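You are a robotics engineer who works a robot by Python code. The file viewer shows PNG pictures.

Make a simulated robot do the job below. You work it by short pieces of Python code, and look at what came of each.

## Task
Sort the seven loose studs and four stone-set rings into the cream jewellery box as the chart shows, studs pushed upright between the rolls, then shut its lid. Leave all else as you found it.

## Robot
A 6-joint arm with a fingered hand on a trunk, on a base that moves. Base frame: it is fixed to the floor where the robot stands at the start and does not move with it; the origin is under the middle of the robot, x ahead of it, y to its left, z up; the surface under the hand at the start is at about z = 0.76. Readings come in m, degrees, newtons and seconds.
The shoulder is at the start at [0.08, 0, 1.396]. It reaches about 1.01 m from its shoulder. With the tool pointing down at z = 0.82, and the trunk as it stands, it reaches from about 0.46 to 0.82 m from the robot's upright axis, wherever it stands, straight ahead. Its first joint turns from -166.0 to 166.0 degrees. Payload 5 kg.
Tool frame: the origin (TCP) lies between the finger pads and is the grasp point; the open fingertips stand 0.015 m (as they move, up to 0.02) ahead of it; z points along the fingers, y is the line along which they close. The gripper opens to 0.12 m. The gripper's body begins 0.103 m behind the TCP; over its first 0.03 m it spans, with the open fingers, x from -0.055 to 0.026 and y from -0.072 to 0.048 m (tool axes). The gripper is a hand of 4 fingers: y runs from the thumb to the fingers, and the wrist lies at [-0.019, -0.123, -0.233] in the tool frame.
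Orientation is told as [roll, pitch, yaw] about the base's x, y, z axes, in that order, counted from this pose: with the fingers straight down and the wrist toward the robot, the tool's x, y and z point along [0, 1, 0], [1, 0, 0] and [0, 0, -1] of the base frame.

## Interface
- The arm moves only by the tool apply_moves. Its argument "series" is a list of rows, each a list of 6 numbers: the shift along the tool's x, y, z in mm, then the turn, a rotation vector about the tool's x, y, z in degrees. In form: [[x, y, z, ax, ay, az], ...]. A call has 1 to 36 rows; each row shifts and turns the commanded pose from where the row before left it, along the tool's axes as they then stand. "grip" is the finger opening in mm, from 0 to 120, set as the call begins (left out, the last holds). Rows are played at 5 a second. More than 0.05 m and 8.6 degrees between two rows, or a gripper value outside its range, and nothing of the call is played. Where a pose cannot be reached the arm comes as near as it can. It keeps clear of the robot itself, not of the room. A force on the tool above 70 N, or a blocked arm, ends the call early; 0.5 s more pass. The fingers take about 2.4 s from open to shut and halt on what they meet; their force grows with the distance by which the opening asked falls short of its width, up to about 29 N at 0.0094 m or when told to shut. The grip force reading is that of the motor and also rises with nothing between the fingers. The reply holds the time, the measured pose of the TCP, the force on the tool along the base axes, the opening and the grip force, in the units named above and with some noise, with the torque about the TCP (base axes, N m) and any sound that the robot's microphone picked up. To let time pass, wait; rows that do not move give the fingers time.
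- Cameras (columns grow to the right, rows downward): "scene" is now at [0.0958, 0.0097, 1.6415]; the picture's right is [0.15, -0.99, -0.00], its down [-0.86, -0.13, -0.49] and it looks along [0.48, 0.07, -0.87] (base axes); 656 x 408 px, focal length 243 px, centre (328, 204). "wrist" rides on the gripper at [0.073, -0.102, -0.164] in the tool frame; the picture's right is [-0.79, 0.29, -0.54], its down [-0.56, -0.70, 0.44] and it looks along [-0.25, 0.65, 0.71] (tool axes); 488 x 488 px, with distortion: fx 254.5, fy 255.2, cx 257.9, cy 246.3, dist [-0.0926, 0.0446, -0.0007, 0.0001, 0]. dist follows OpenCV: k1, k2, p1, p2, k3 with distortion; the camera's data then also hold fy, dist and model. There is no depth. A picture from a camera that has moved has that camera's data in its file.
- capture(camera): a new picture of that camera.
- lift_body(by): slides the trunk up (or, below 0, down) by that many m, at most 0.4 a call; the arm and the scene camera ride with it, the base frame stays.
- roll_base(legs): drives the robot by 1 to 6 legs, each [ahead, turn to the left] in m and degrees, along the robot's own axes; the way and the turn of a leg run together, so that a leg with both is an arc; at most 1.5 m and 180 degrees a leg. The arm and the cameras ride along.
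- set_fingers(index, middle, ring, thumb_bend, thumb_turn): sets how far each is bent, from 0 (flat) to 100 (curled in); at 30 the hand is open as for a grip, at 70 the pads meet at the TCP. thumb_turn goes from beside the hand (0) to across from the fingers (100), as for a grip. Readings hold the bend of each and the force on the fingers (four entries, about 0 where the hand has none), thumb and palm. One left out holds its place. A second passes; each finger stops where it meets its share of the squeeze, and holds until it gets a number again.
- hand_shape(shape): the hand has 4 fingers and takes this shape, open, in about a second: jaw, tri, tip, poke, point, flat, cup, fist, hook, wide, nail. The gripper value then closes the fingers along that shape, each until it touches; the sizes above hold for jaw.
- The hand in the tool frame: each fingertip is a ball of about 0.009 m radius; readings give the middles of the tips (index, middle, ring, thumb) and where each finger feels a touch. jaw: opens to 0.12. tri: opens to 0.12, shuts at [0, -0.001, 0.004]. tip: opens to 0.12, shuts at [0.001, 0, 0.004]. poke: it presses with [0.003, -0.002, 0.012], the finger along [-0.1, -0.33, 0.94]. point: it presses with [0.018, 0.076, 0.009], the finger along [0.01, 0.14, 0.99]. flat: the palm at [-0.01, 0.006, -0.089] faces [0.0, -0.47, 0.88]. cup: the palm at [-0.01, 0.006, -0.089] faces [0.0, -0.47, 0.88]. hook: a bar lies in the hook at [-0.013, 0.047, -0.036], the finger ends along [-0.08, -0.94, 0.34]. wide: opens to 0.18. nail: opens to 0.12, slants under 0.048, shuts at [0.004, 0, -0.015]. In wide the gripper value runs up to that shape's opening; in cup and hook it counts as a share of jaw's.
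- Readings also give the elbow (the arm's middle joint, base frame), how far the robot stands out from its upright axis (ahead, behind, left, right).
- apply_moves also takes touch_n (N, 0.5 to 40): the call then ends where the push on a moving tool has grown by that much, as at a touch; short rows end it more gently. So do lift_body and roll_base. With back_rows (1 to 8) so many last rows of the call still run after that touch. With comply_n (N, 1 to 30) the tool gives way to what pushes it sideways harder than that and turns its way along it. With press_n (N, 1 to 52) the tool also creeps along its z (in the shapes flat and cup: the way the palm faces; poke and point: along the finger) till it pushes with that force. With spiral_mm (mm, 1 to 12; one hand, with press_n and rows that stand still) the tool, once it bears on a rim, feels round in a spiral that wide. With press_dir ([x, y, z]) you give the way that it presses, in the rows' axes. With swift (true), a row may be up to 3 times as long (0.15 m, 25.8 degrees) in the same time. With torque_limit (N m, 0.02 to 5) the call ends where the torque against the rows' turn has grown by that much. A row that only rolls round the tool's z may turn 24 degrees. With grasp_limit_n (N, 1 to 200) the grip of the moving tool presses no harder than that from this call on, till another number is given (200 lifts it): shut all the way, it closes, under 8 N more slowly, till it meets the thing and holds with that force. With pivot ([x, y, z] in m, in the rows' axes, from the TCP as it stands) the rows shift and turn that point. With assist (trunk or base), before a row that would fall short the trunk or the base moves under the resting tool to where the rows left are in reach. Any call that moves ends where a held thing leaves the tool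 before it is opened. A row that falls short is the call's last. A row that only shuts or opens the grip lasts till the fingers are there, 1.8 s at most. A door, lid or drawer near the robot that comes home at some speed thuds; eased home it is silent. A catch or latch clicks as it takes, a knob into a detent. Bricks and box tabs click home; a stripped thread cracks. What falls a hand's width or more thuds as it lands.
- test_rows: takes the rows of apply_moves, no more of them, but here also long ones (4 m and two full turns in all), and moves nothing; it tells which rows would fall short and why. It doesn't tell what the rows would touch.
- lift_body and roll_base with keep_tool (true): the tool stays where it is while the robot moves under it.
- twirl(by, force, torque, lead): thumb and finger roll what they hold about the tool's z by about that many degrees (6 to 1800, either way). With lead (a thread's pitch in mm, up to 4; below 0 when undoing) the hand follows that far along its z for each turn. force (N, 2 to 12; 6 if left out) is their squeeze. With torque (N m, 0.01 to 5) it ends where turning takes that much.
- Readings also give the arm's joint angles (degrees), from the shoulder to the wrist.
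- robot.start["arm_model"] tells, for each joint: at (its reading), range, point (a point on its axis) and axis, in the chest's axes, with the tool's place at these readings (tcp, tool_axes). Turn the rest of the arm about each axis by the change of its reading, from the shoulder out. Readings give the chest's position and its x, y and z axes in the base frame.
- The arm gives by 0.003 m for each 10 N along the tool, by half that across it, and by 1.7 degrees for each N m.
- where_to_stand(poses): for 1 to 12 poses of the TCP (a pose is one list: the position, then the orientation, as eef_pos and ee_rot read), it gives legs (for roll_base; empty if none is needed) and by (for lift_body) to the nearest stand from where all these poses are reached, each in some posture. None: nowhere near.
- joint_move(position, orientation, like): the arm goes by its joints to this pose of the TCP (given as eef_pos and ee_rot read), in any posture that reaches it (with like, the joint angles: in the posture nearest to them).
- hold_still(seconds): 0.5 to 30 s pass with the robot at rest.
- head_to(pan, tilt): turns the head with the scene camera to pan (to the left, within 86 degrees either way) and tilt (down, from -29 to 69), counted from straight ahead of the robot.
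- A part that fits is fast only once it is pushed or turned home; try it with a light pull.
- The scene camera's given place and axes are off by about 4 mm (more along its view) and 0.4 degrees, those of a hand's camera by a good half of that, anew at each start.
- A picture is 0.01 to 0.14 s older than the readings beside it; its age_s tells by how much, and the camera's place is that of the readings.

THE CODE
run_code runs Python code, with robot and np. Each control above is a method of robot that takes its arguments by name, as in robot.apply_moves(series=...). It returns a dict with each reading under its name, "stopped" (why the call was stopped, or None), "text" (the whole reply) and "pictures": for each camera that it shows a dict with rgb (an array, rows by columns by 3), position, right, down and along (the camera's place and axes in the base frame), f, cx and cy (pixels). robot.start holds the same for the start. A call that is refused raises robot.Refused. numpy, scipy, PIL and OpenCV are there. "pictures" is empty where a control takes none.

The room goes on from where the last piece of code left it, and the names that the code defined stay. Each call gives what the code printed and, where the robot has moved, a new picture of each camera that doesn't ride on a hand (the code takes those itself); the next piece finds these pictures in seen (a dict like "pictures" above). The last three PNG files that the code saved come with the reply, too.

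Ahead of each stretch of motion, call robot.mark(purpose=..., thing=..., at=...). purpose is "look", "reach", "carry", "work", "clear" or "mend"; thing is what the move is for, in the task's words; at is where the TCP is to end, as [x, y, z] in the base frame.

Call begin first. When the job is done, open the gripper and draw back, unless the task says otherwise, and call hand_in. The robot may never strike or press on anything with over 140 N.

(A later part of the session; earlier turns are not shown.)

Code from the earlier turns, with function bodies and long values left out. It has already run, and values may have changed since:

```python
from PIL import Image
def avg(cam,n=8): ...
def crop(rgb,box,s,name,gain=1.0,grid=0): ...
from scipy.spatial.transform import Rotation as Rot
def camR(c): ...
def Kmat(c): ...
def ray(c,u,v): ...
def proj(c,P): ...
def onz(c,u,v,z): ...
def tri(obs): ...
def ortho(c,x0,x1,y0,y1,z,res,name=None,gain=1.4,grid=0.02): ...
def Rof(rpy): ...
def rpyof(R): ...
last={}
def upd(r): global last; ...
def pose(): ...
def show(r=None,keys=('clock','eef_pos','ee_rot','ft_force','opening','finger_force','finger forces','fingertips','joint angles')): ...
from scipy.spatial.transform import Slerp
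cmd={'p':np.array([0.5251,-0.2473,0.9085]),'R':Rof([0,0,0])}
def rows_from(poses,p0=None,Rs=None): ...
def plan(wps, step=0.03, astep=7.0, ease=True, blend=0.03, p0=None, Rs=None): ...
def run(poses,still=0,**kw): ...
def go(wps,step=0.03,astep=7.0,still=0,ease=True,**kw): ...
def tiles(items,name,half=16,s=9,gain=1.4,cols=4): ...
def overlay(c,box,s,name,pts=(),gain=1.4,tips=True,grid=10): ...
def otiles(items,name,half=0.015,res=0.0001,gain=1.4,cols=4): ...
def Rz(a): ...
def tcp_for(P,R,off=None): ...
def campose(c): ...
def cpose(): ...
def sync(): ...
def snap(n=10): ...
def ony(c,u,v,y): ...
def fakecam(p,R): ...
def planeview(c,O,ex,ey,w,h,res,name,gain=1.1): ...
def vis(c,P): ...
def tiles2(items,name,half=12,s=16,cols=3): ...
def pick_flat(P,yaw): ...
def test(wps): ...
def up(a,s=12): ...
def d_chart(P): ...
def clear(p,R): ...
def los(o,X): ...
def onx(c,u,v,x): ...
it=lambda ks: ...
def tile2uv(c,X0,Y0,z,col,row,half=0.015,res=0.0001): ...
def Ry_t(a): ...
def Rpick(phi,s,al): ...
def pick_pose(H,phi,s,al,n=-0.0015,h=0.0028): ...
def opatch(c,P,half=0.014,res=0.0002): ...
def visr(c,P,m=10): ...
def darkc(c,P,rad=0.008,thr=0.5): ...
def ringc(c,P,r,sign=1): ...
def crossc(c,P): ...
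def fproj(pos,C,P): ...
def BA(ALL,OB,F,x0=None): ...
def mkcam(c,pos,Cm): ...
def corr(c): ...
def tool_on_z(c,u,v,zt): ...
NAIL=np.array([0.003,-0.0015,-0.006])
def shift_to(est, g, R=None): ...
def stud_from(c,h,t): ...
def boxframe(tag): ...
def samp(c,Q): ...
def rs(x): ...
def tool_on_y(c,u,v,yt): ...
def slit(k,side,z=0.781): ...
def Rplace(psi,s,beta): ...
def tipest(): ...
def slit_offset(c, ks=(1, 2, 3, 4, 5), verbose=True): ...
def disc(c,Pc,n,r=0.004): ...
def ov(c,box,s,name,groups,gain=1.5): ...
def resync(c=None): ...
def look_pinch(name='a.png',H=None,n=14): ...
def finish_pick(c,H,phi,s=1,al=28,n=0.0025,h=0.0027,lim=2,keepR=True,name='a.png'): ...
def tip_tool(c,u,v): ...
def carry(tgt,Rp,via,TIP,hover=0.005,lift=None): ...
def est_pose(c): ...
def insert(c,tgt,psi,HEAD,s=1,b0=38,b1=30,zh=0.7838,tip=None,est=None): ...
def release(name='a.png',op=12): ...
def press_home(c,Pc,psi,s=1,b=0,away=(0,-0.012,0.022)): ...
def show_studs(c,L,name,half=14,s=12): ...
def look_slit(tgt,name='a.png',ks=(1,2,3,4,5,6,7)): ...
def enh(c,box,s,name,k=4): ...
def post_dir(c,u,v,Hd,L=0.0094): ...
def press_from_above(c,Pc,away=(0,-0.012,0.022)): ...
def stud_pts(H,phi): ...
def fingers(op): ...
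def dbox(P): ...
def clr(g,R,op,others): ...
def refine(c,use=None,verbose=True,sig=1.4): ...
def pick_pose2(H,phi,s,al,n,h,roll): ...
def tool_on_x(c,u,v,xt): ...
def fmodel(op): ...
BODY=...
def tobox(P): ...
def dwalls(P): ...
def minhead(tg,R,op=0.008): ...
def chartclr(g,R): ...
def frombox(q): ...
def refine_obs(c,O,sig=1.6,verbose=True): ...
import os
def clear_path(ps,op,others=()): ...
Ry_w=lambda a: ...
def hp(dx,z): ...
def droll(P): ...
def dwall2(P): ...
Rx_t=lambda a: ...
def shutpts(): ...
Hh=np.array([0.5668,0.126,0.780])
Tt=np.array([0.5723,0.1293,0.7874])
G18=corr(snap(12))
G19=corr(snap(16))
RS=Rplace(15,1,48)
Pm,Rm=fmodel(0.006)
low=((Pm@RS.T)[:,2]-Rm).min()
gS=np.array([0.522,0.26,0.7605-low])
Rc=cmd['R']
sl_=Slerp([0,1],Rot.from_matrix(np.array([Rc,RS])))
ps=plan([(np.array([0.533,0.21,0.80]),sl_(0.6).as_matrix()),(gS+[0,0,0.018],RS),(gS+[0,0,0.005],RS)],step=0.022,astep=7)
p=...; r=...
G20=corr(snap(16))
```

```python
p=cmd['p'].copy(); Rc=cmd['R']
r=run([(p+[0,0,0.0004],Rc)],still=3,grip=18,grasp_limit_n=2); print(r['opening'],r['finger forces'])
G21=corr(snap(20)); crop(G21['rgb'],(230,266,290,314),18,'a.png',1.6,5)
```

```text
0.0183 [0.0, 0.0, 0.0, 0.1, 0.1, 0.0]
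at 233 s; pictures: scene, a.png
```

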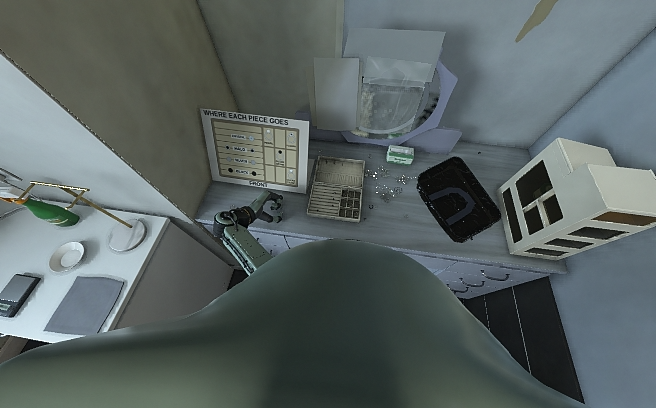

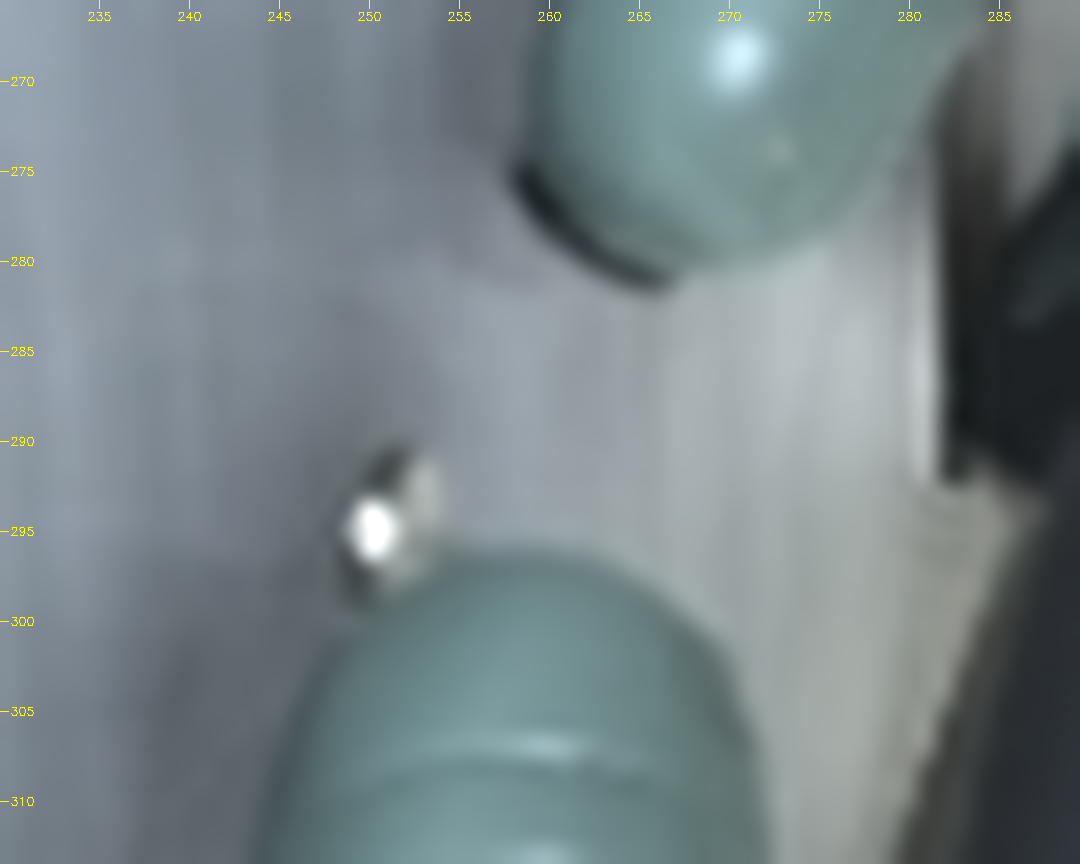

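```python
Hq=onz(G21,251.3,294.9,0.7612); print(Hq,onz(G21,251.3,294.9,0.7637))
R=Rof([0,0,10])@Ry_t(5); N=np.array([Hq[0]+0.002,Hq[1]-0.014,0.775]); g=N-R@NAIL
p=cmd['p'].copy(); Rc=cmd['R']
robot.mark(purpose='mend',thing='silver stud',at=[float(v) for v in g])
ps=[(p+[0,0,0.004],Rc),(p+[0,0,0.011],Rc)]+plan([(g,R)],step=0.012,astep=8,p0=p+[0,0,0.011],Rs=Rc)
print(clear_path(ps,0.018)[:,2])
r=run(ps,still=3)
G22=corr(snap(24)); overlay(G22,(222,278,272,318),22,'a.png',tips=False,pts=[Hq],gain=1.6)
```

```text
[0.5185 0.2615 0.7612] [0.5126 0.267  0.7637]
[ 5.1 12.1 12.6 13.4 14.1 14.5 14.8 15.1 15.4 15.2 14.7]
at 236 s; pictures: scene, a.png
```

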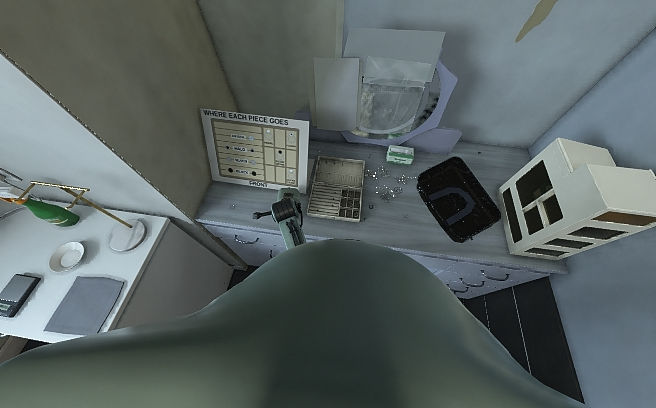

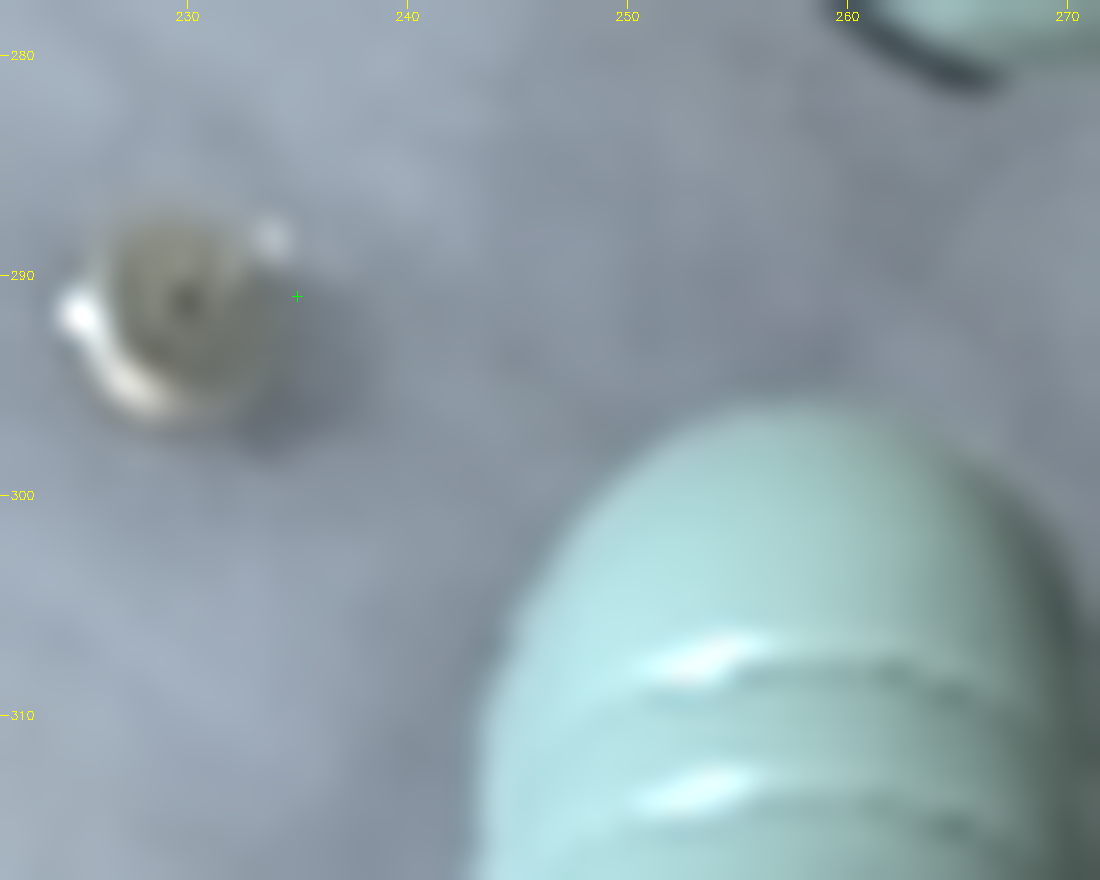

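```python
Hq,e=tri([(G21,251.3,294.9),(G22,229.7,291.9)]); print(Hq,e, onz(G22,229.7,291.9,0.7612), onz(G22,230.1,291.2,0.762), onz(G22,233.8,288.2,0.7705))
COR=np.array([-0.0002,-0.001,-0.0068])
Hq=onz(G22,229.8,291.8,0.7612)
for al in(40,45,48):
    R=Rof([0,0,10])@Rx_t(2)@Ry_t(al); g=np.array([Hq[0],Hq[1],0.760])-R@COR
    Pm,Rm=fmodel(0.016); Pw=g+Pm@R.T; h=(Pw[:,2]-Rm-0.76)*1000
    print(al,h.round(1)[[0,7,8,15,24,31,32,39,48,49,50,51,52,54,55,57]],clear_path([(g,R)],0.016),min(dbox(g+R@np.array(c))-r for c,r in BODY),test([(g+[0,0,0.01],R),(g,R)]).split('\n')[0])
```

```text
[0.5141 0.2651 0.7628] [array([-0.3,  0.5]), array([ 0. , -0.5])] [0.5147 0.2646 0.7612] [0.5149 0.2648 0.762 ] [0.5139 0.2648 0.7705]
40 [-0.   3.3  3.3 15.3  0.9  7.2  7.2 35.3 -2.1 -1.5  4.3  4.9 11.6 17.7  4.4 10.5] [[  40.1 1000.    -2.1]] 0.013146711145249429 every row is in reach
45 [-0.2  2.6  2.6 13.6  0.5  6.1  6.1 31.9 -2.2 -1.6  4.9  5.5  8.6 14.2 -0.5  5.1] [[  37.5 1000.    -2.2]] 0.0035248854204982805 every row is in reach
48 [-0.3  2.2  2.2 12.5  0.3  5.4  5.4 29.6 -2.2 -1.7  5.2  5.8  6.7 12.  -3.5  1.7] [[  32.8 1000.    -3.5]] -0.0022590794458767632 every row is in reach
at 236 s; pictures: scene
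```

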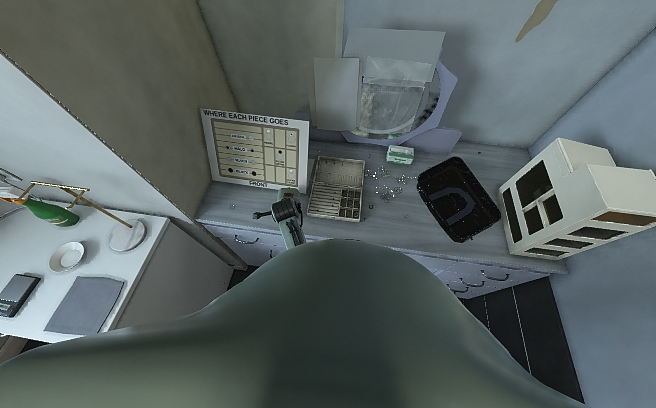

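```python
RK=Rof([0,0,-5])@Rx_t(2)@Ry_t(41); gK=np.array([Hq[0],Hq[1],0.760])-RK@COR
off=cmd['p']-G22['tp']; off[2]=cmd['p'][2]-est_pose(G22)[2]; print(off)
ps=plan([(gK+off+[0,0,0.014],RK)],step=0.012,astep=7.5)+[(gK+off+[0,0,z],RK) for z in(0.008,0.004)]
print(clear_path(ps,0.018)[:,2],min(dbox(gK+RK@np.array(c))-r for c,r in BODY))
robot.mark(purpose='mend',thing='silver stud',at=[float(v) for v in gK])
r=run(ps,still=3); print(r['finger forces'],r['fingertips'])
G23=corr(snap(20)); ov(G23,(240,274,285,310),24,'a.png',[((0,255,0),disc(None,Hq,[0,0,1])),((255,0,0),[Hq+[0,0,0.0093]])],1.8)
print(G23['tp']+G23['tR']@COR,np.array(last['eef_pos'])+Rof(last['ee_rot'])@COR)
```

```text
[ 0.0018 -0.0014 -0.0013]
[14.4 13.9 13.2 12.6 11.9 11.1 10.6  4.6  0.6] 0.008900126631866033
[0.1, 0.0, 11.2, 0.1, 0.0, 0.0] [[0.004, 0.0199, -0.0142], [-0.0114, -0.0047, -0.0556], [-0.0325, -0.0086, -0.0664], [0.0026, -0.0188, -0.0155]]
[0.5172 0.2639 0.7685] [0.517  0.2649 0.7674]
at 239 s; pictures: scene, a.png
```

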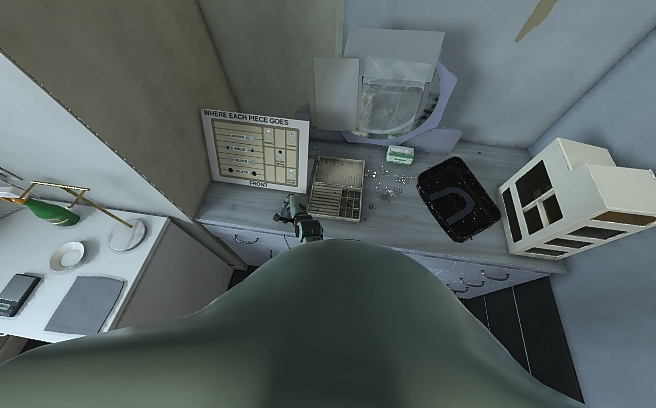

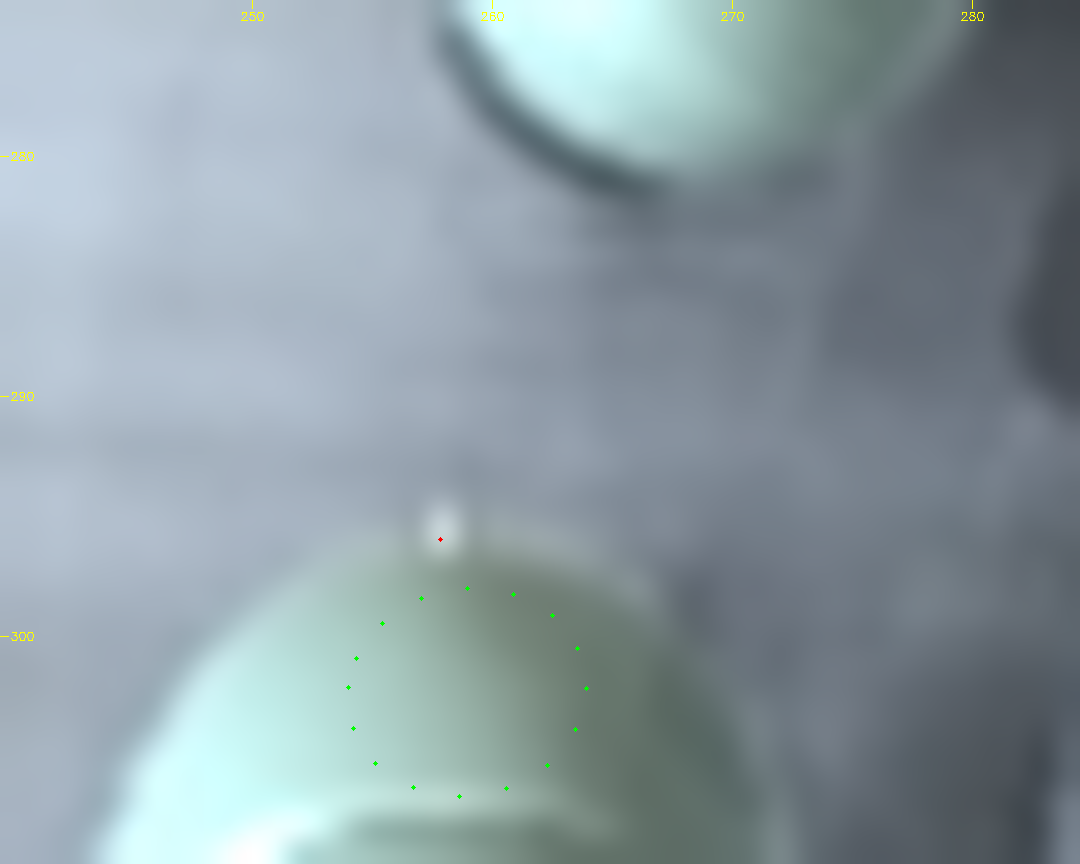

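```python
print(last['touch'],last['ft_force'],last.get('mean force'),last['eef_pos'],last['ee_rot'])
tc=np.array(last['touch'][2]); Rn=Rof(last['ee_rot']); print(np.array(last['eef_pos'])+Rn@tc)
for al in(41,36,33,30,28):
    R=Rof([0,0,-5])@Rx_t(2)@Ry_t(al); print(al,(R@(tc-COR))[2])
print(last['text'])
```

```text
[None, None, [-0.0447, 0.0293, -0.0343], None] [-2.6, 4.0, 10.6] [-2.18, 2.17, 10.77] [0.5184, 0.2693, 0.7623] [40.3, 0.9, -5.5]
[0.5421 0.2105 0.7591]
41 -0.00949242659503831
36 -0.004963550193581545
33 -0.002229736632017583
30 0.0005072900727004449
28 0.002330054672506824
clock: 238.5
eef_pos: [0.5184, 0.2693, 0.7623]
ee_rot: [40.3, 0.9, -5.5]
ft_force: [-2.6, 4.0, 10.6]
mean force: [-2.18, 2.17, 10.77]
wrist_torque: [-0.65, -0.27, -0.07]
opening: 0.0181
finger_force: 0.1
shape: nail
bend: [72.0, 93.0, 95.0, 48.0, 100.0]
finger forces: [0.1, 0.0, 11.2, 0.1, 0.0, 0.0]
fingertips: [[0.004, 0.0199, -0.0142], [-0.0114, -0.0047, -0.0556], [-0.0325, -0.0086, -0.0664], [0.0026, -0.0188, -0.0155]]
touch: [-, -, [-0.0447, 0.0293, -0.0343], -]
joint angles: [-20.8, -7.1, 0.0, 93.9, 19.1, -37.6, 30.8]
elbow: [0.0692, -0.0038, 0.9866]
joints allow a turn about the tool's z of: [160.0, -170.0]
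trunk travel left (down, up): [-0.675, 0.165]
robot x, y, heading: [0.0001, -0.0012, 0.1]
stands out: [0.588, 0.296, 0.338, 0.338]
chest position: [-0.0012, 0.0006, 1.3964]
chest axes: [[1.0, 0.0002, 0.0012], [-0.0002, 1.0, 0.0001], [-0.0012, -0.0001, 1.0]]
head pan, tilt: [8.5, 60.7]
at 239 s; pictures: none, as the robot has not moved
```

```python
Nc=cmd['p']+cmd['R']@COR+np.array([-0.0008,0,0.0005]); print(Nc)
ps=[]
for al,dz in((36,0.003),(31,0.0015),(29,0)):
    R=Rof([0,0,-5])@Rx_t(2)@Ry_t(al); ps.append((Nc+[0,0,dz]-R@COR,R))
r=run(ps,still=3); print(r['finger forces'],r['fingertips'])
G24=corr(snap(20)); ov(G24,(240,274,285,310),24,'a.png',[((0,255,0),disc(None,Hq,[0,0,1])),((255,0,0),[Hq+[0,0,0.0093]])],1.8)
print(G24['tp']+G24['tR']@COR,np.array(last['eef_pos'])+Rof(last['ee_rot'])@COR)
```

```text
[0.5158 0.2632 0.7632]
[0.0, 0.0, 0.0, 0.1, 0.0, 0.0] [[0.004, 0.0199, -0.0142], [-0.0114, -0.0047, -0.0556], [-0.0323, -0.0079, -0.0648], [0.0026, -0.0188, -0.0155]]
[0.5156 0.264  0.7634] [0.5161 0.2645 0.7636]
at 240 s; pictures: scene, a.png
```

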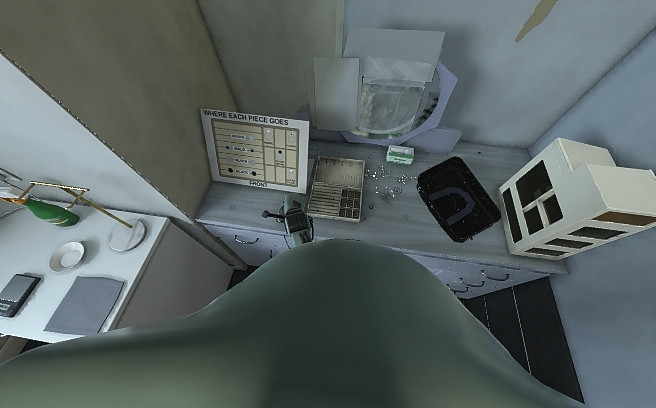

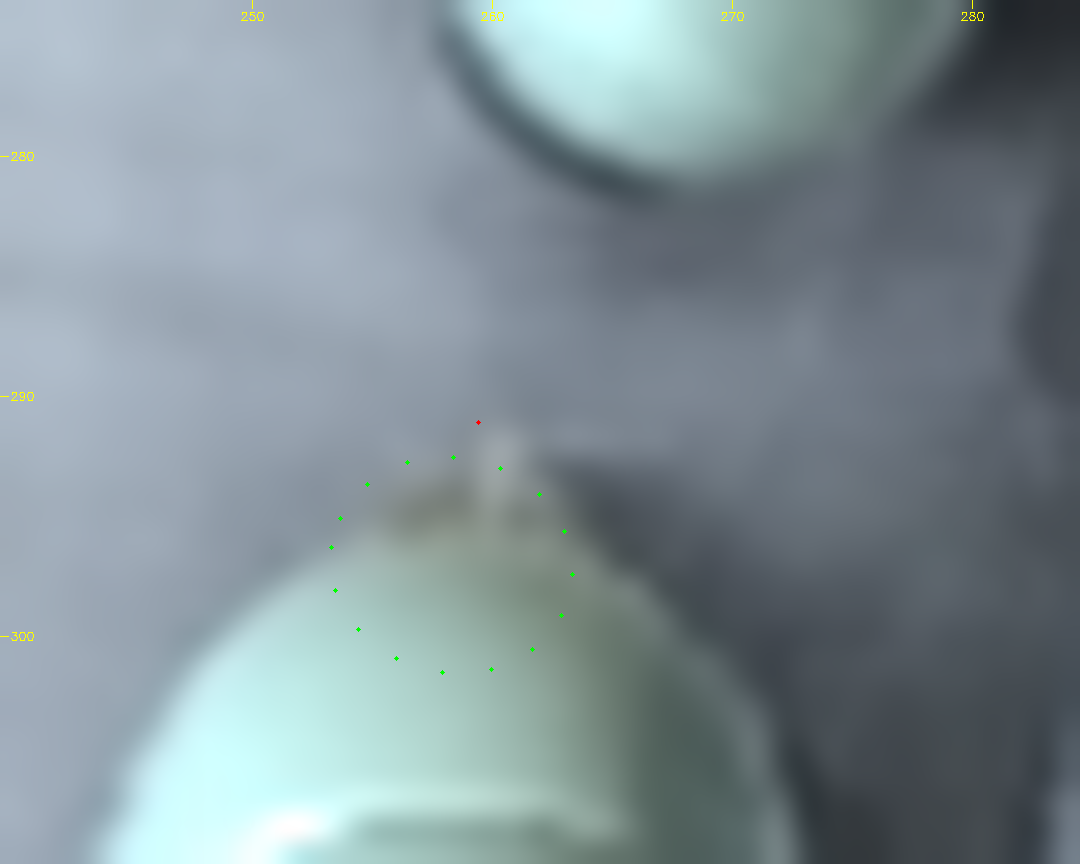

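```python
p=cmd['p'].copy(); Rc=cmd['R']; dxy=np.array([-0.0012,-0.0011,0])
r=run([(p+dxy*min(1,z/0.002)-[0,0,z],Rc) for z in(0.001,0.002,0.003,0.004,0.005)],touch_n=1.5); print(r['finger forces'],r['ft_force'],r.get('touch'),np.array(r['eef_pos'])+Rof(r['ee_rot'])@COR)
G25=corr(snap(10))
r=run([],still=3,grip=0,grasp_limit_n=2); print('closed',r['opening'],r['finger forces'],r.get('touch'),r['fingertips'],r.get('mean force'),r['eef_pos'])
G26=corr(snap(10))
def pair(c1,c2,name='a.png',gain=1.7):
    overlay(c1,(235,272,285,312),12,'t1.png',tips=False,gain=gain); overlay(c2,(235,272,285,312),12,'t2.png',tips=False,gain=gain)
    Image.fromarray(np.hstack([np.array(Image.open('t1.png')),np.array(Image.open('t2.png'))])).save(name); os.remove('t1.png'); os.remove('t2.png')
pair(G25,G26)
```

```text
STOP stopped in row 4: the force on the tool changed by as much as was asked; the commanded pose now lies on the row's line, as far along as the tool got
[0.4, 0.1, 0.0, 0.0, 0.0, 0.0] [1.3, 0.1, -0.2] [[-0.0036, 0.022, -0.0065], None, None, None] [0.5156 0.2634 0.7629]
closed 0.0 [0.0, 0.1, 0.0, 0.0, 0.1, 0.0] None [[0.006, 0.0057, -0.0134], [-0.0109, -0.0047, -0.0597], [-0.032, -0.008, -0.0692], [0.0031, -0.0096, -0.0162]] [0.19, 0.16, 0.43] [0.5167, 0.2668, 0.757]
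at 243 s; pictures: scene, a.png
```

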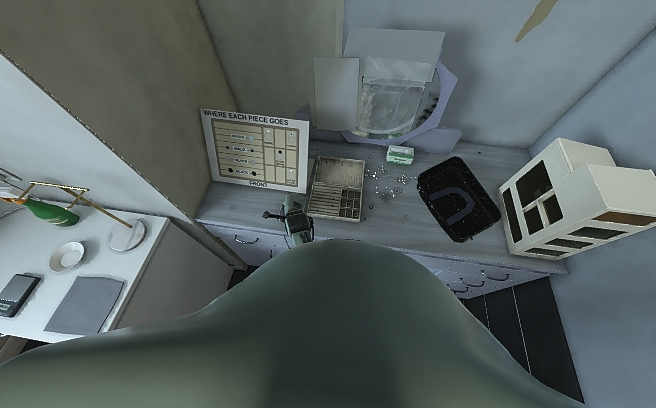

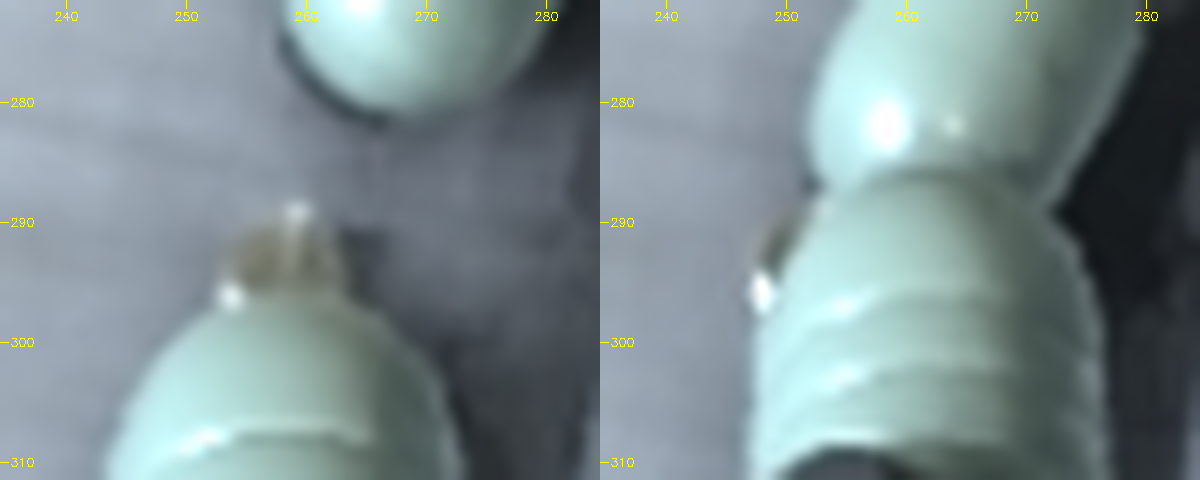

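```python
Hq2=onz(G26,252.3,293.8,0.7612); print(Hq2, onz(G25,257.7,294.2,0.7612), G25['tR'].T@(onz(G25,259.2,289,0.7705)-G25['tp']))
def dtable(P):  # distance to the dresser block
    return np.linalg.norm(P-np.clip(P,[0.437,-1,0.0],[1.03,0.6,0.76]),axis=1)
Pm,Rm=fmodel(0.012); BP=np.array([c for c,r in BODY]); BRr=np.array([r for c,r in BODY])
box8=np.array([[x,y,z] for x in(-0.055,0.028) for y in(-0.072,0.048) for z in(-0.103,-0.133)])
for psi in(15,30,45,60,80):
    R0_=Rof([0,0,psi])@Ry_t(8); g0=np.array([Hq2[0],Hq2[1],0.76])-R0_@NAIL
    for b in(70,80,90):
        R=Rplace(psi,1,b); g=np.array([0.505,0.27,0.76]); 
        while (dtable(g+Pm@R.T)-Rm).min()<0.001 or dtable(g+box8@R.T).min()<0.004: g[2]+=0.0005
        print(psi,b,'head h',round((g+R@np.array([0.003,0,-0.0075]))[2]-0.76,4),'body',(dtable(g+BP@R.T)-BRr).round(3),test([(g0+[0,0,0.02],R0_),(g+[0,0,0.01],R),(g,R)]).split('\n')[0][:110])
```

```text
[0.5139 0.2699 0.7612] [0.5146 0.2656 0.7612] [ 0.0048 -0.0011 -0.0135]
15 70 head h 0.0097 body [0.024 0.026 0.034 0.062 0.086 0.049 0.07 ] every row is in reach
15 80 head h 0.0123 body [0.012 0.009 0.014 0.042 0.067 0.048 0.06 ] would fall short: row 3 (row 3: the arm is stretched; short by 0.01 m and 2.0 degrees; the last pose is in rea
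15 90 head h 0.0295 body [0.013 0.006 0.006 0.032 0.057 0.045 0.058] would fall short: row 2, 3 (row 2: the arm is stretched; short by 0.002 m and 8.0 degrees; the last pose is in
30 70 head h 0.0097 body [0.024 0.026 0.045 0.084 0.115 0.082 0.102] every row is in reach
30 80 head h 0.0123 body [0.012 0.009 0.03  0.071 0.103 0.079 0.096] every row is in reach
30 90 head h 0.0295 body [0.013 0.007 0.026 0.066 0.098 0.074 0.094] every row is in reach
45 70 head h 0.0097 body [0.024 0.028 0.058 0.102 0.135 0.103 0.124] every row is in reach
45 80 head h 0.0123 body [0.012 0.015 0.047 0.094 0.128 0.099 0.12 ] every row is in reach
45 90 head h 0.0295 body [0.013 0.014 0.046 0.091 0.126 0.092 0.117] every row is in reach
60 70 head h 0.0097 body [0.024 0.034 0.066 0.11  0.143 0.11  0.133] every row is in reach
60 80 head h 0.0123 body [0.012 0.024 0.059 0.105 0.138 0.106 0.13 ] every row is in reach
60 90 head h 0.0295 body [0.014 0.024 0.059 0.104 0.137 0.097 0.127] every row is in reach
80 70 head h 0.0097 body [0.026 0.039 0.067 0.104 0.13  0.098 0.123] every row is in reach
80 80 head h 0.0108 body [0.016 0.03  0.06  0.098 0.125 0.093 0.12 ] every row is in reach
80 90 head h 0.0145 body [0.008 0.024 0.055 0.094 0.121 0.083 0.116] every row is in reach
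at 243 s; pictures: scene
```

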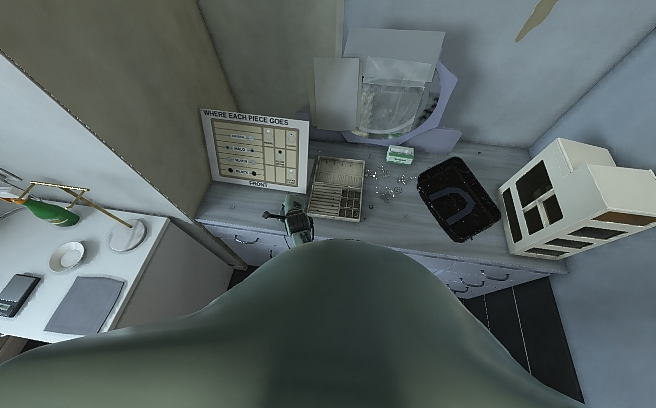

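```python
RK=Rof([0,0,28])@Ry_t(6); NE=np.array([0.003,-0.001,-0.0066])
Hq=np.array([0.5139,0.2699,0.7612]); gK=np.array([Hq[0],Hq[1],0.760])-RK@NE
off=cmd['p']-G26['tp']; off[2]=cmd['p'][2]-est_pose(G26)[2]; print(off)
robot.mark(purpose='mend',thing='silver stud',at=[float(v) for v in gK])
p=cmd['p'].copy(); Rc=cmd['R']; N0=p+Rc@NE
ps=[(p+[0,0,0.001],Rc),(p+[0,0,0.002],Rc),(p+[0,0,0.003],Rc)]
sl_=Slerp([0,1],Rot.from_matrix(np.array([Rc,RK]))); N1=np.array([Hq[0],Hq[1],0.7645])+off
for f in(0.12,0.3,0.5,0.7,0.88,1.0):
    Q=sl_(f).as_matrix(); ps.append(((N0+[0,0,0.003])*(1-f)+N1*f+[0,0,0.002*np.sin(np.pi*f)]-Q@NE,Q))
print(clear_path(ps,0.018)[:,2])
r=run(ps,still=3,grip=19); print(r['finger forces'],r['fingertips'])
G27=corr(snap(20)); ov(G27,(240,274,285,310),24,'a.png',[((0,255,0),disc(None,Hq,[0,0,1])),((255,0,0),[Hq+[0,0,0.0093]])],1.8)
print(G27['tp']+G27['tR']@NE,np.array(last['eef_pos'])+Rof(last['ee_rot'])@NE)
```

```text
[-0.     -0.0001 -0.0003]
[1.4 2.4 3.4 4.3 5.  5.1 4.7 3.8 3.2]
[0.0, 0.0, 0.0, 0.0, 0.0, 0.0] [[0.0041, 0.0184, -0.0143], [-0.0113, -0.0045, -0.0559], [-0.033, -0.0093, -0.0656], [0.0026, -0.0198, -0.0169]]
[0.5153 0.269  0.7637] [0.516  0.2691 0.7649]
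at 245 s; pictures: scene, a.png
```

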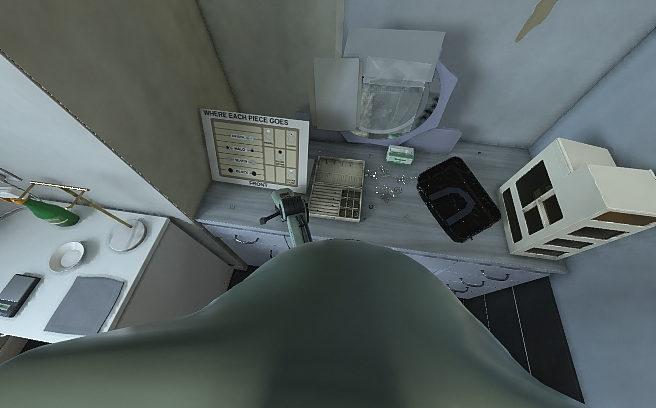

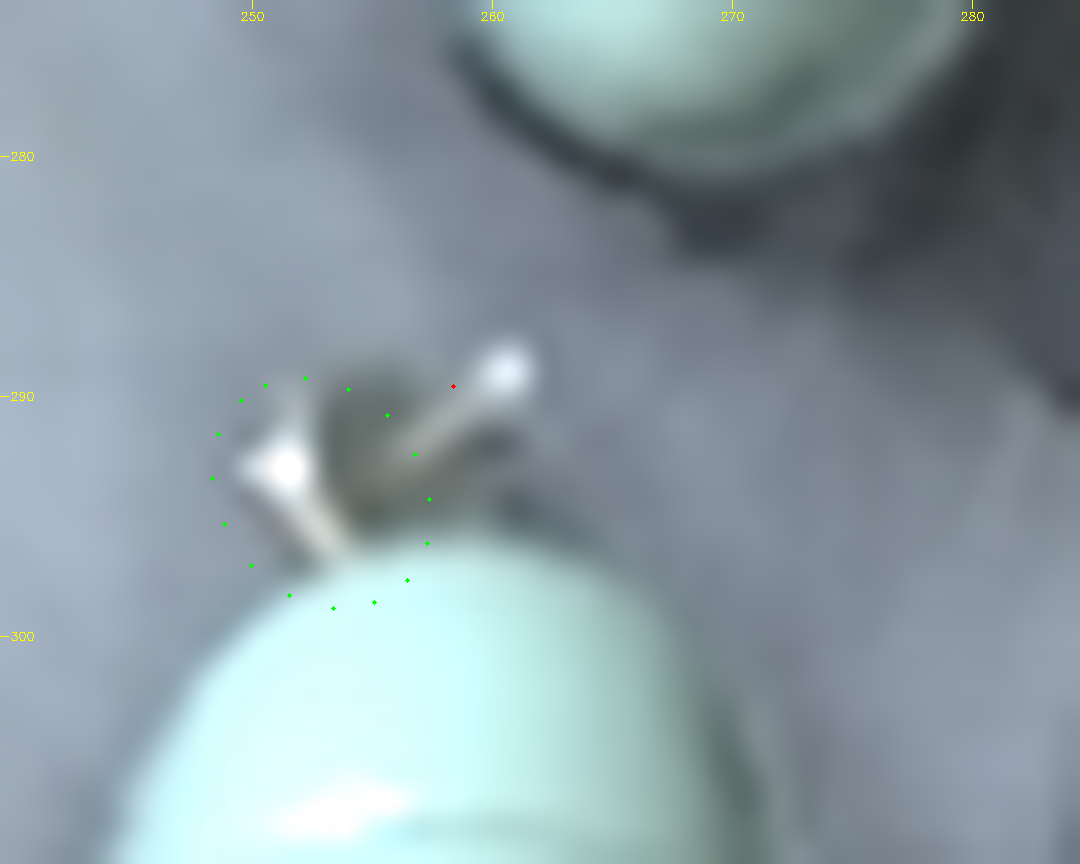

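```python
zt=0.7612-0.0005
Hn=onz(G27,255.3,293.3,zt); Tn=onz(G27,260.6,288.9,zt+0.0093); print(Hn,Tn)
Nn=G27['tp']+G27['tR']@NE; dxy=(Hn+Tn)/2-Nn; dxy[2]=0; print(dxy)
p=cmd['p'].copy(); Rc=cmd['R']
r=run([(p+dxy*min(1,z/0.002)-[0,0,z],Rc) for z in(0.001,0.002,0.003,0.004,0.005,0.006)],touch_n=2.0); print(r['finger forces'],r['ft_force'],r.get('touch'),np.array(r['eef_pos'])+Rof(r['ee_rot'])@NE)
G28=corr(snap(10))
r=run([],still=3,grip=0,grasp_limit_n=3,press_n=2); print('closed',r['opening'],r['finger forces'],r.get('touch'),r['fingertips'],r.get('mean force'),r['eef_pos'])
G29=corr(snap(10)); pair(G28,G29)
```

```text
[0.5165 0.2692 0.7607] [0.5163 0.2693 0.77  ]
[0.0011 0.0003 0.    ]
STOP stopped in row 5: the force on the tool changed by as much as was asked; the commanded pose now lies on the row's line, as far along as the tool got
[0.7, 0.0, 0.0, 0.0, 0.1, 0.0] [1.5, -0.9, 0.6] [[0.0036, 0.018, -0.0065], None, None, None] [0.5175 0.2687 0.7614]
closed 0.0 [5.6, 0.1, 0.0, 0.1, 3.6, 0.0] [[0.0066, 0.0021, -0.0057], None, None, [0.0078, -0.0064, -0.0063]] [[0.0056, 0.0068, -0.014], [-0.0114, -0.0051, -0.0611], [-0.0328, -0.0072, -0.0708], [0.0029, -0.013, -0.0172]] [0.49, -0.46, 2.28] [0.52, 0.2672, 0.7546]
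at 249 s; pictures: scene, a.png
```

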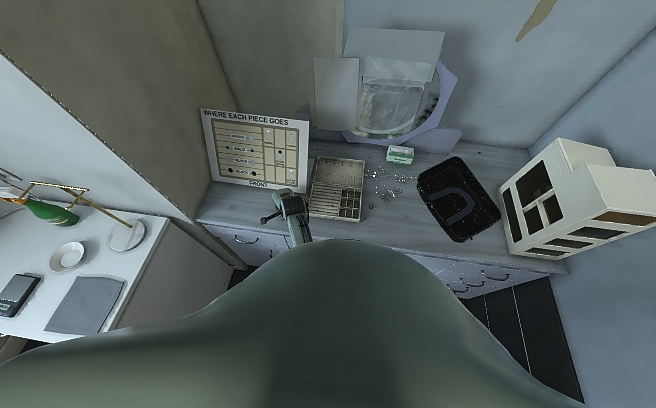

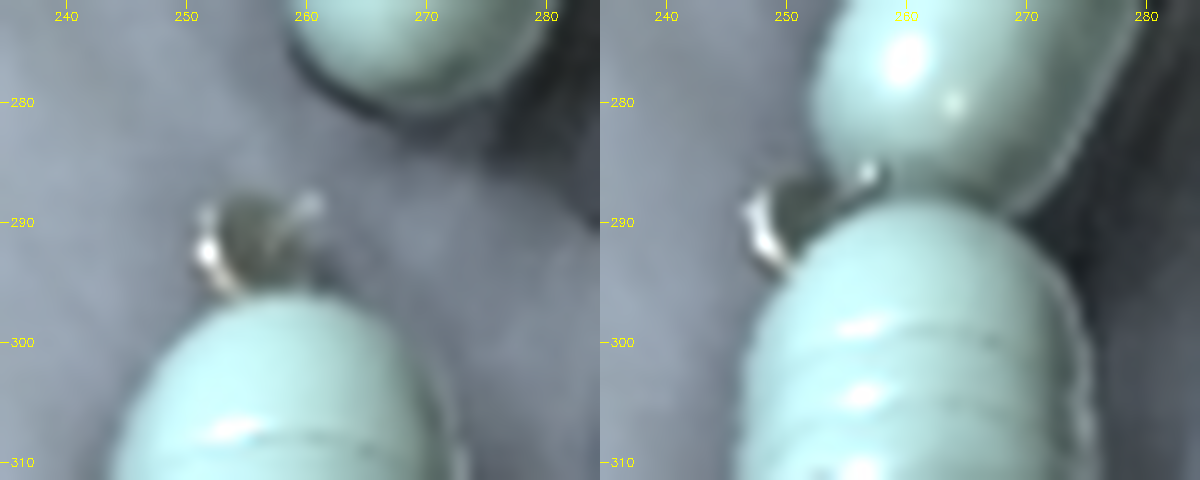

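```python
p=cmd['p'].copy(); Rc=cmd['R']
r=run([(p+[0,0,0.0015],Rc),(p+[0,0,0.004],Rc),(p+[0,0,0.008],Rc)],still=2,grasp_limit_n=2); print(r['opening'],r['finger forces'],r.get('touch'))
G30=corr(snap(14)); pair(G29,G30)
```

```text
0.0 [2.4, 0.0, 0.0, 0.0, 2.3, 0.1] [[0.0082, 0.0022, -0.0062], None, None, [0.008, -0.0056, -0.0065]]
at 250 s; pictures: scene, a.png
```

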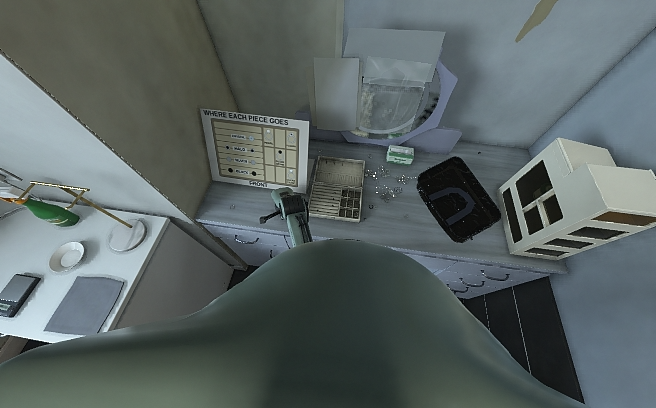

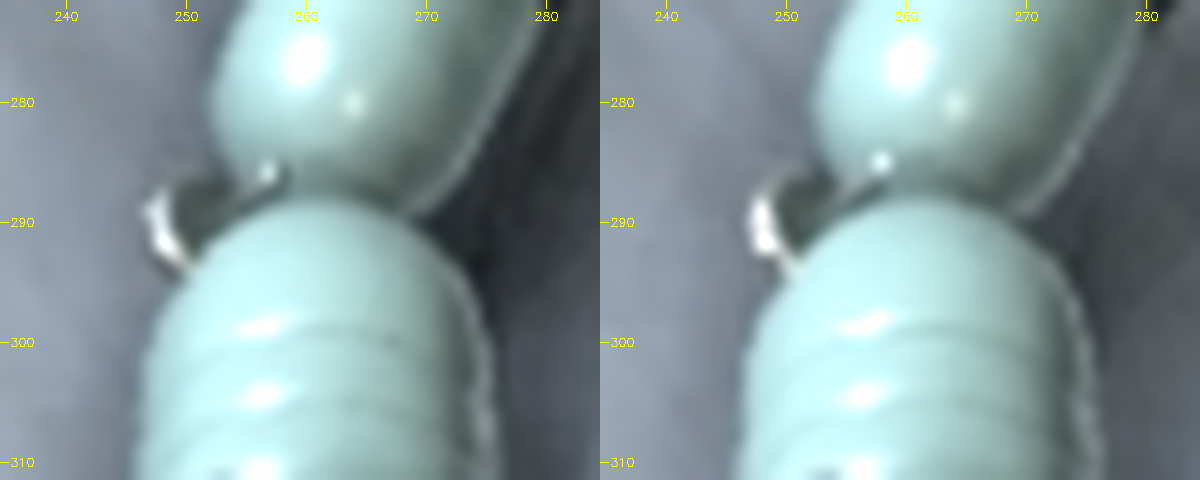

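```python
Hd=np.array([0.0085,-0.0017,-0.0064]); print(proj(G30,G30['tp']+G30['tR']@Hd),post_dir(G30,257.5,284.6,Hd))
dpost=post_dir(G30,257.5,284.6,Hd)[1][1]
Pm,Rm=fmodel(0.008)
for b in(76,80,84):
    R=Rplace(42,1,b); g=np.array([0.512,0.27,0.76])
    while (dtable(g+Pm@R.T)-Rm).min()<0.001 or dtable(g+box8@R.T).min()<0.003: g[2]+=0.0002
    print(b,'head h',round((g+R@Hd)[2]-0.76,4),'elev',np.degrees(np.arcsin((R@dpost)[2])).round(1),(dtable(g+Pm@R.T)-Rm).min().round(4),dtable(g+box8@R.T).min().round(4))
```

```text
[[250.2305 290.0817]] [(array([ 0.0042,  0.0066, -0.0061]), array([-0.4621,  0.8862,  0.0342])), (array([ 0.0083, -0.0001, -0.0157]), array([-0.0218,  0.1682, -0.9855]))]
76 head h 0.0047 elev 15.0 0.0012 0.0091
80 head h 0.0055 elev 11.1 0.0015 0.0031
84 head h 0.0124 elev 7.2 0.0078 0.0031
at 250 s; pictures: none, as the robot has not moved
```

```python
for psi in(55,65,75):
  for x in(0.5,0.51):
    for b in(84,88,92):
        R=Rplace(psi,1,b); g=np.array([x,0.27,0.76])
        bx=np.array([[xx,yy,zz] for xx in(-0.055,0.029) for yy in np.linspace(-0.072,0.048,7) for zz in(-0.103,-0.133)])
        while (dtable(g+Pm@R.T)-Rm).min()<0.001 or dtable(g+bx@R.T).min()<0.003: g[2]+=0.0002
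        print(psi,x,b,'head h',round((g+R@Hd)[2]-0.76,4),(dtable(g+Pm@R.T)-Rm).min().round(4),test([(g,R)]).split('\n')[0][:50])
for ph in(130,150,165,180):
    g,R=pick_pose(np.array([0.5,0.27,0.7637]),ph,1,28,0.003,0.0032); print(ph,round(chartclr(g,R),3),test([(g,R)]).split('\n')[0][:80])
```

```text
55 0.5 84 head h 0.0134 0.0088 every row is in reach
55 0.5 88 head h 0.0201 0.0147 every row is in reach
55 0.5 92 head h 0.0269 0.0153 every row is in reach
55 0.51 84 head h 0.0134 0.0088 every row is in reach
55 0.51 88 head h 0.0201 0.0145 every row is in reach
55 0.51 92 head h 0.0269 0.0153 every row is in reach
65 0.5 84 head h 0.0058 0.0012 every row is in reach
65 0.5 88 head h 0.0065 0.0011 every row is in reach
65 0.5 92 head h 0.0121 0.001 every row is in reach
65 0.51 84 head h 0.0124 0.0078 every row is in reach
65 0.51 88 head h 0.0201 0.0142 every row is in reach
65 0.51 92 head h 0.0269 0.0153 every row is in reach
75 0.5 84 head h 0.0058 0.0012 every row is in reach
75 0.5 88 head h 0.0067 0.0011 every row is in reach
75 0.5 92 head h 0.0115 0.0011 every row is in reach
75 0.51 84 head h 0.0058 0.0012 every row is in reach
75 0.51 88 head h 0.0071 0.0011 every row is in reach
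75 0.51 92 head h 0.0121 0.001 every row is in reach
130 0.059 every row is in reach
150 0.057 every row is in reach
165 0.056 every row is in reach
180 0.042 every row is in reach
at 250 s; pictures: scene
```

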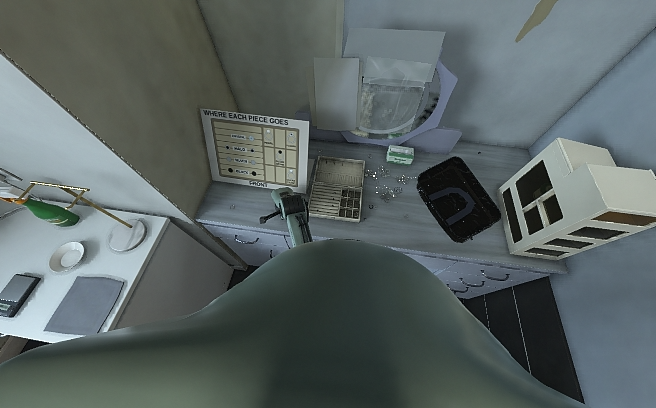

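```python
RS=Rplace(72,1,88); Hend=np.array([0.497,0.272,0.767]); gS=Hend-RS@Hd; print(gS)
robot.mark(purpose='mend',thing='silver stud',at=[float(v) for v in gS])
ps=plan([(gS+[0,0,0.012],RS)],step=0.02,astep=7.5)
ps=[(g+[0,0,0.004*np.sin(np.pi*(i+1)/len(ps))],R) for i,(g,R) in enumerate(ps)]
print([round(float(min((dtable(g+Pm@R.T)-Rm).min(),dtable(g+bx@R.T).min())*1000),1) for g,R in ps],min(chartclr(g,R) for g,R in ps))
print(test(ps))
r=run(ps); print(r['opening'],r['finger forces'],r.get('touch'),r['eef_pos'],r['ee_rot'])
if r.get('touch'):
    p=cmd['p'].copy()
    r=run([(p-[0,0,z],RS) for z in(0.004,0.007,0.009,0.0105,0.012,0.0135)],touch_n=2.0); print(r['opening'],r['finger forces'],r.get('touch'),r['eef_pos'],r['ft_force'],np.array(r['eef_pos'])+Rof(r['ee_rot'])@Hd)
G31=corr(snap(16)); crop(G31['rgb'],(235,272,285,312),20,'a.png',1.6,5); crop(G31['rgb'],(0,0,488,488),2,'b.png',1.3)
```

```text
[0.5039 0.2715 0.7753]
[9.2, 11.0, 12.2, 13.3, 14.3, 15.2, 16.0, 16.6, 17.2, 17.4, 17.1, 16.4, 15.8, 15.3, 14.8, 13.3] 0.06538030842606196
every row is in reach
fingertips at the last pose, as now bent (base frame): [[0.492, 0.284, 0.781], [0.444, 0.286, 0.8], [0.435, 0.286, 0.822], [0.484, 0.266, 0.784]]
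0.0 [2.0, 0.0, 0.1, 0.0, 2.0, 0.0] [[0.0079, 0.0012, -0.0064], None, None, [0.0073, -0.0056, -0.0074]] [0.5025, 0.2727, 0.7874] [-87.8, -0.1, 71.9]
STOP stopped in row 5: the force on the tool changed by as much as was asked; the commanded pose now lies on the row's line, as far along as the tool got
0.0 [3.5, 0.0, 0.0, 0.1, 2.0, 0.0] [[0.0083, 0.0009, -0.0062], None, None, [0.0079, -0.0058, -0.0073]] [0.503, 0.2725, 0.7778] [0.0, -0.2, 1.5] [0.4961 0.273  0.7696]
at 255 s; pictures: scene, a.png, b.png
```

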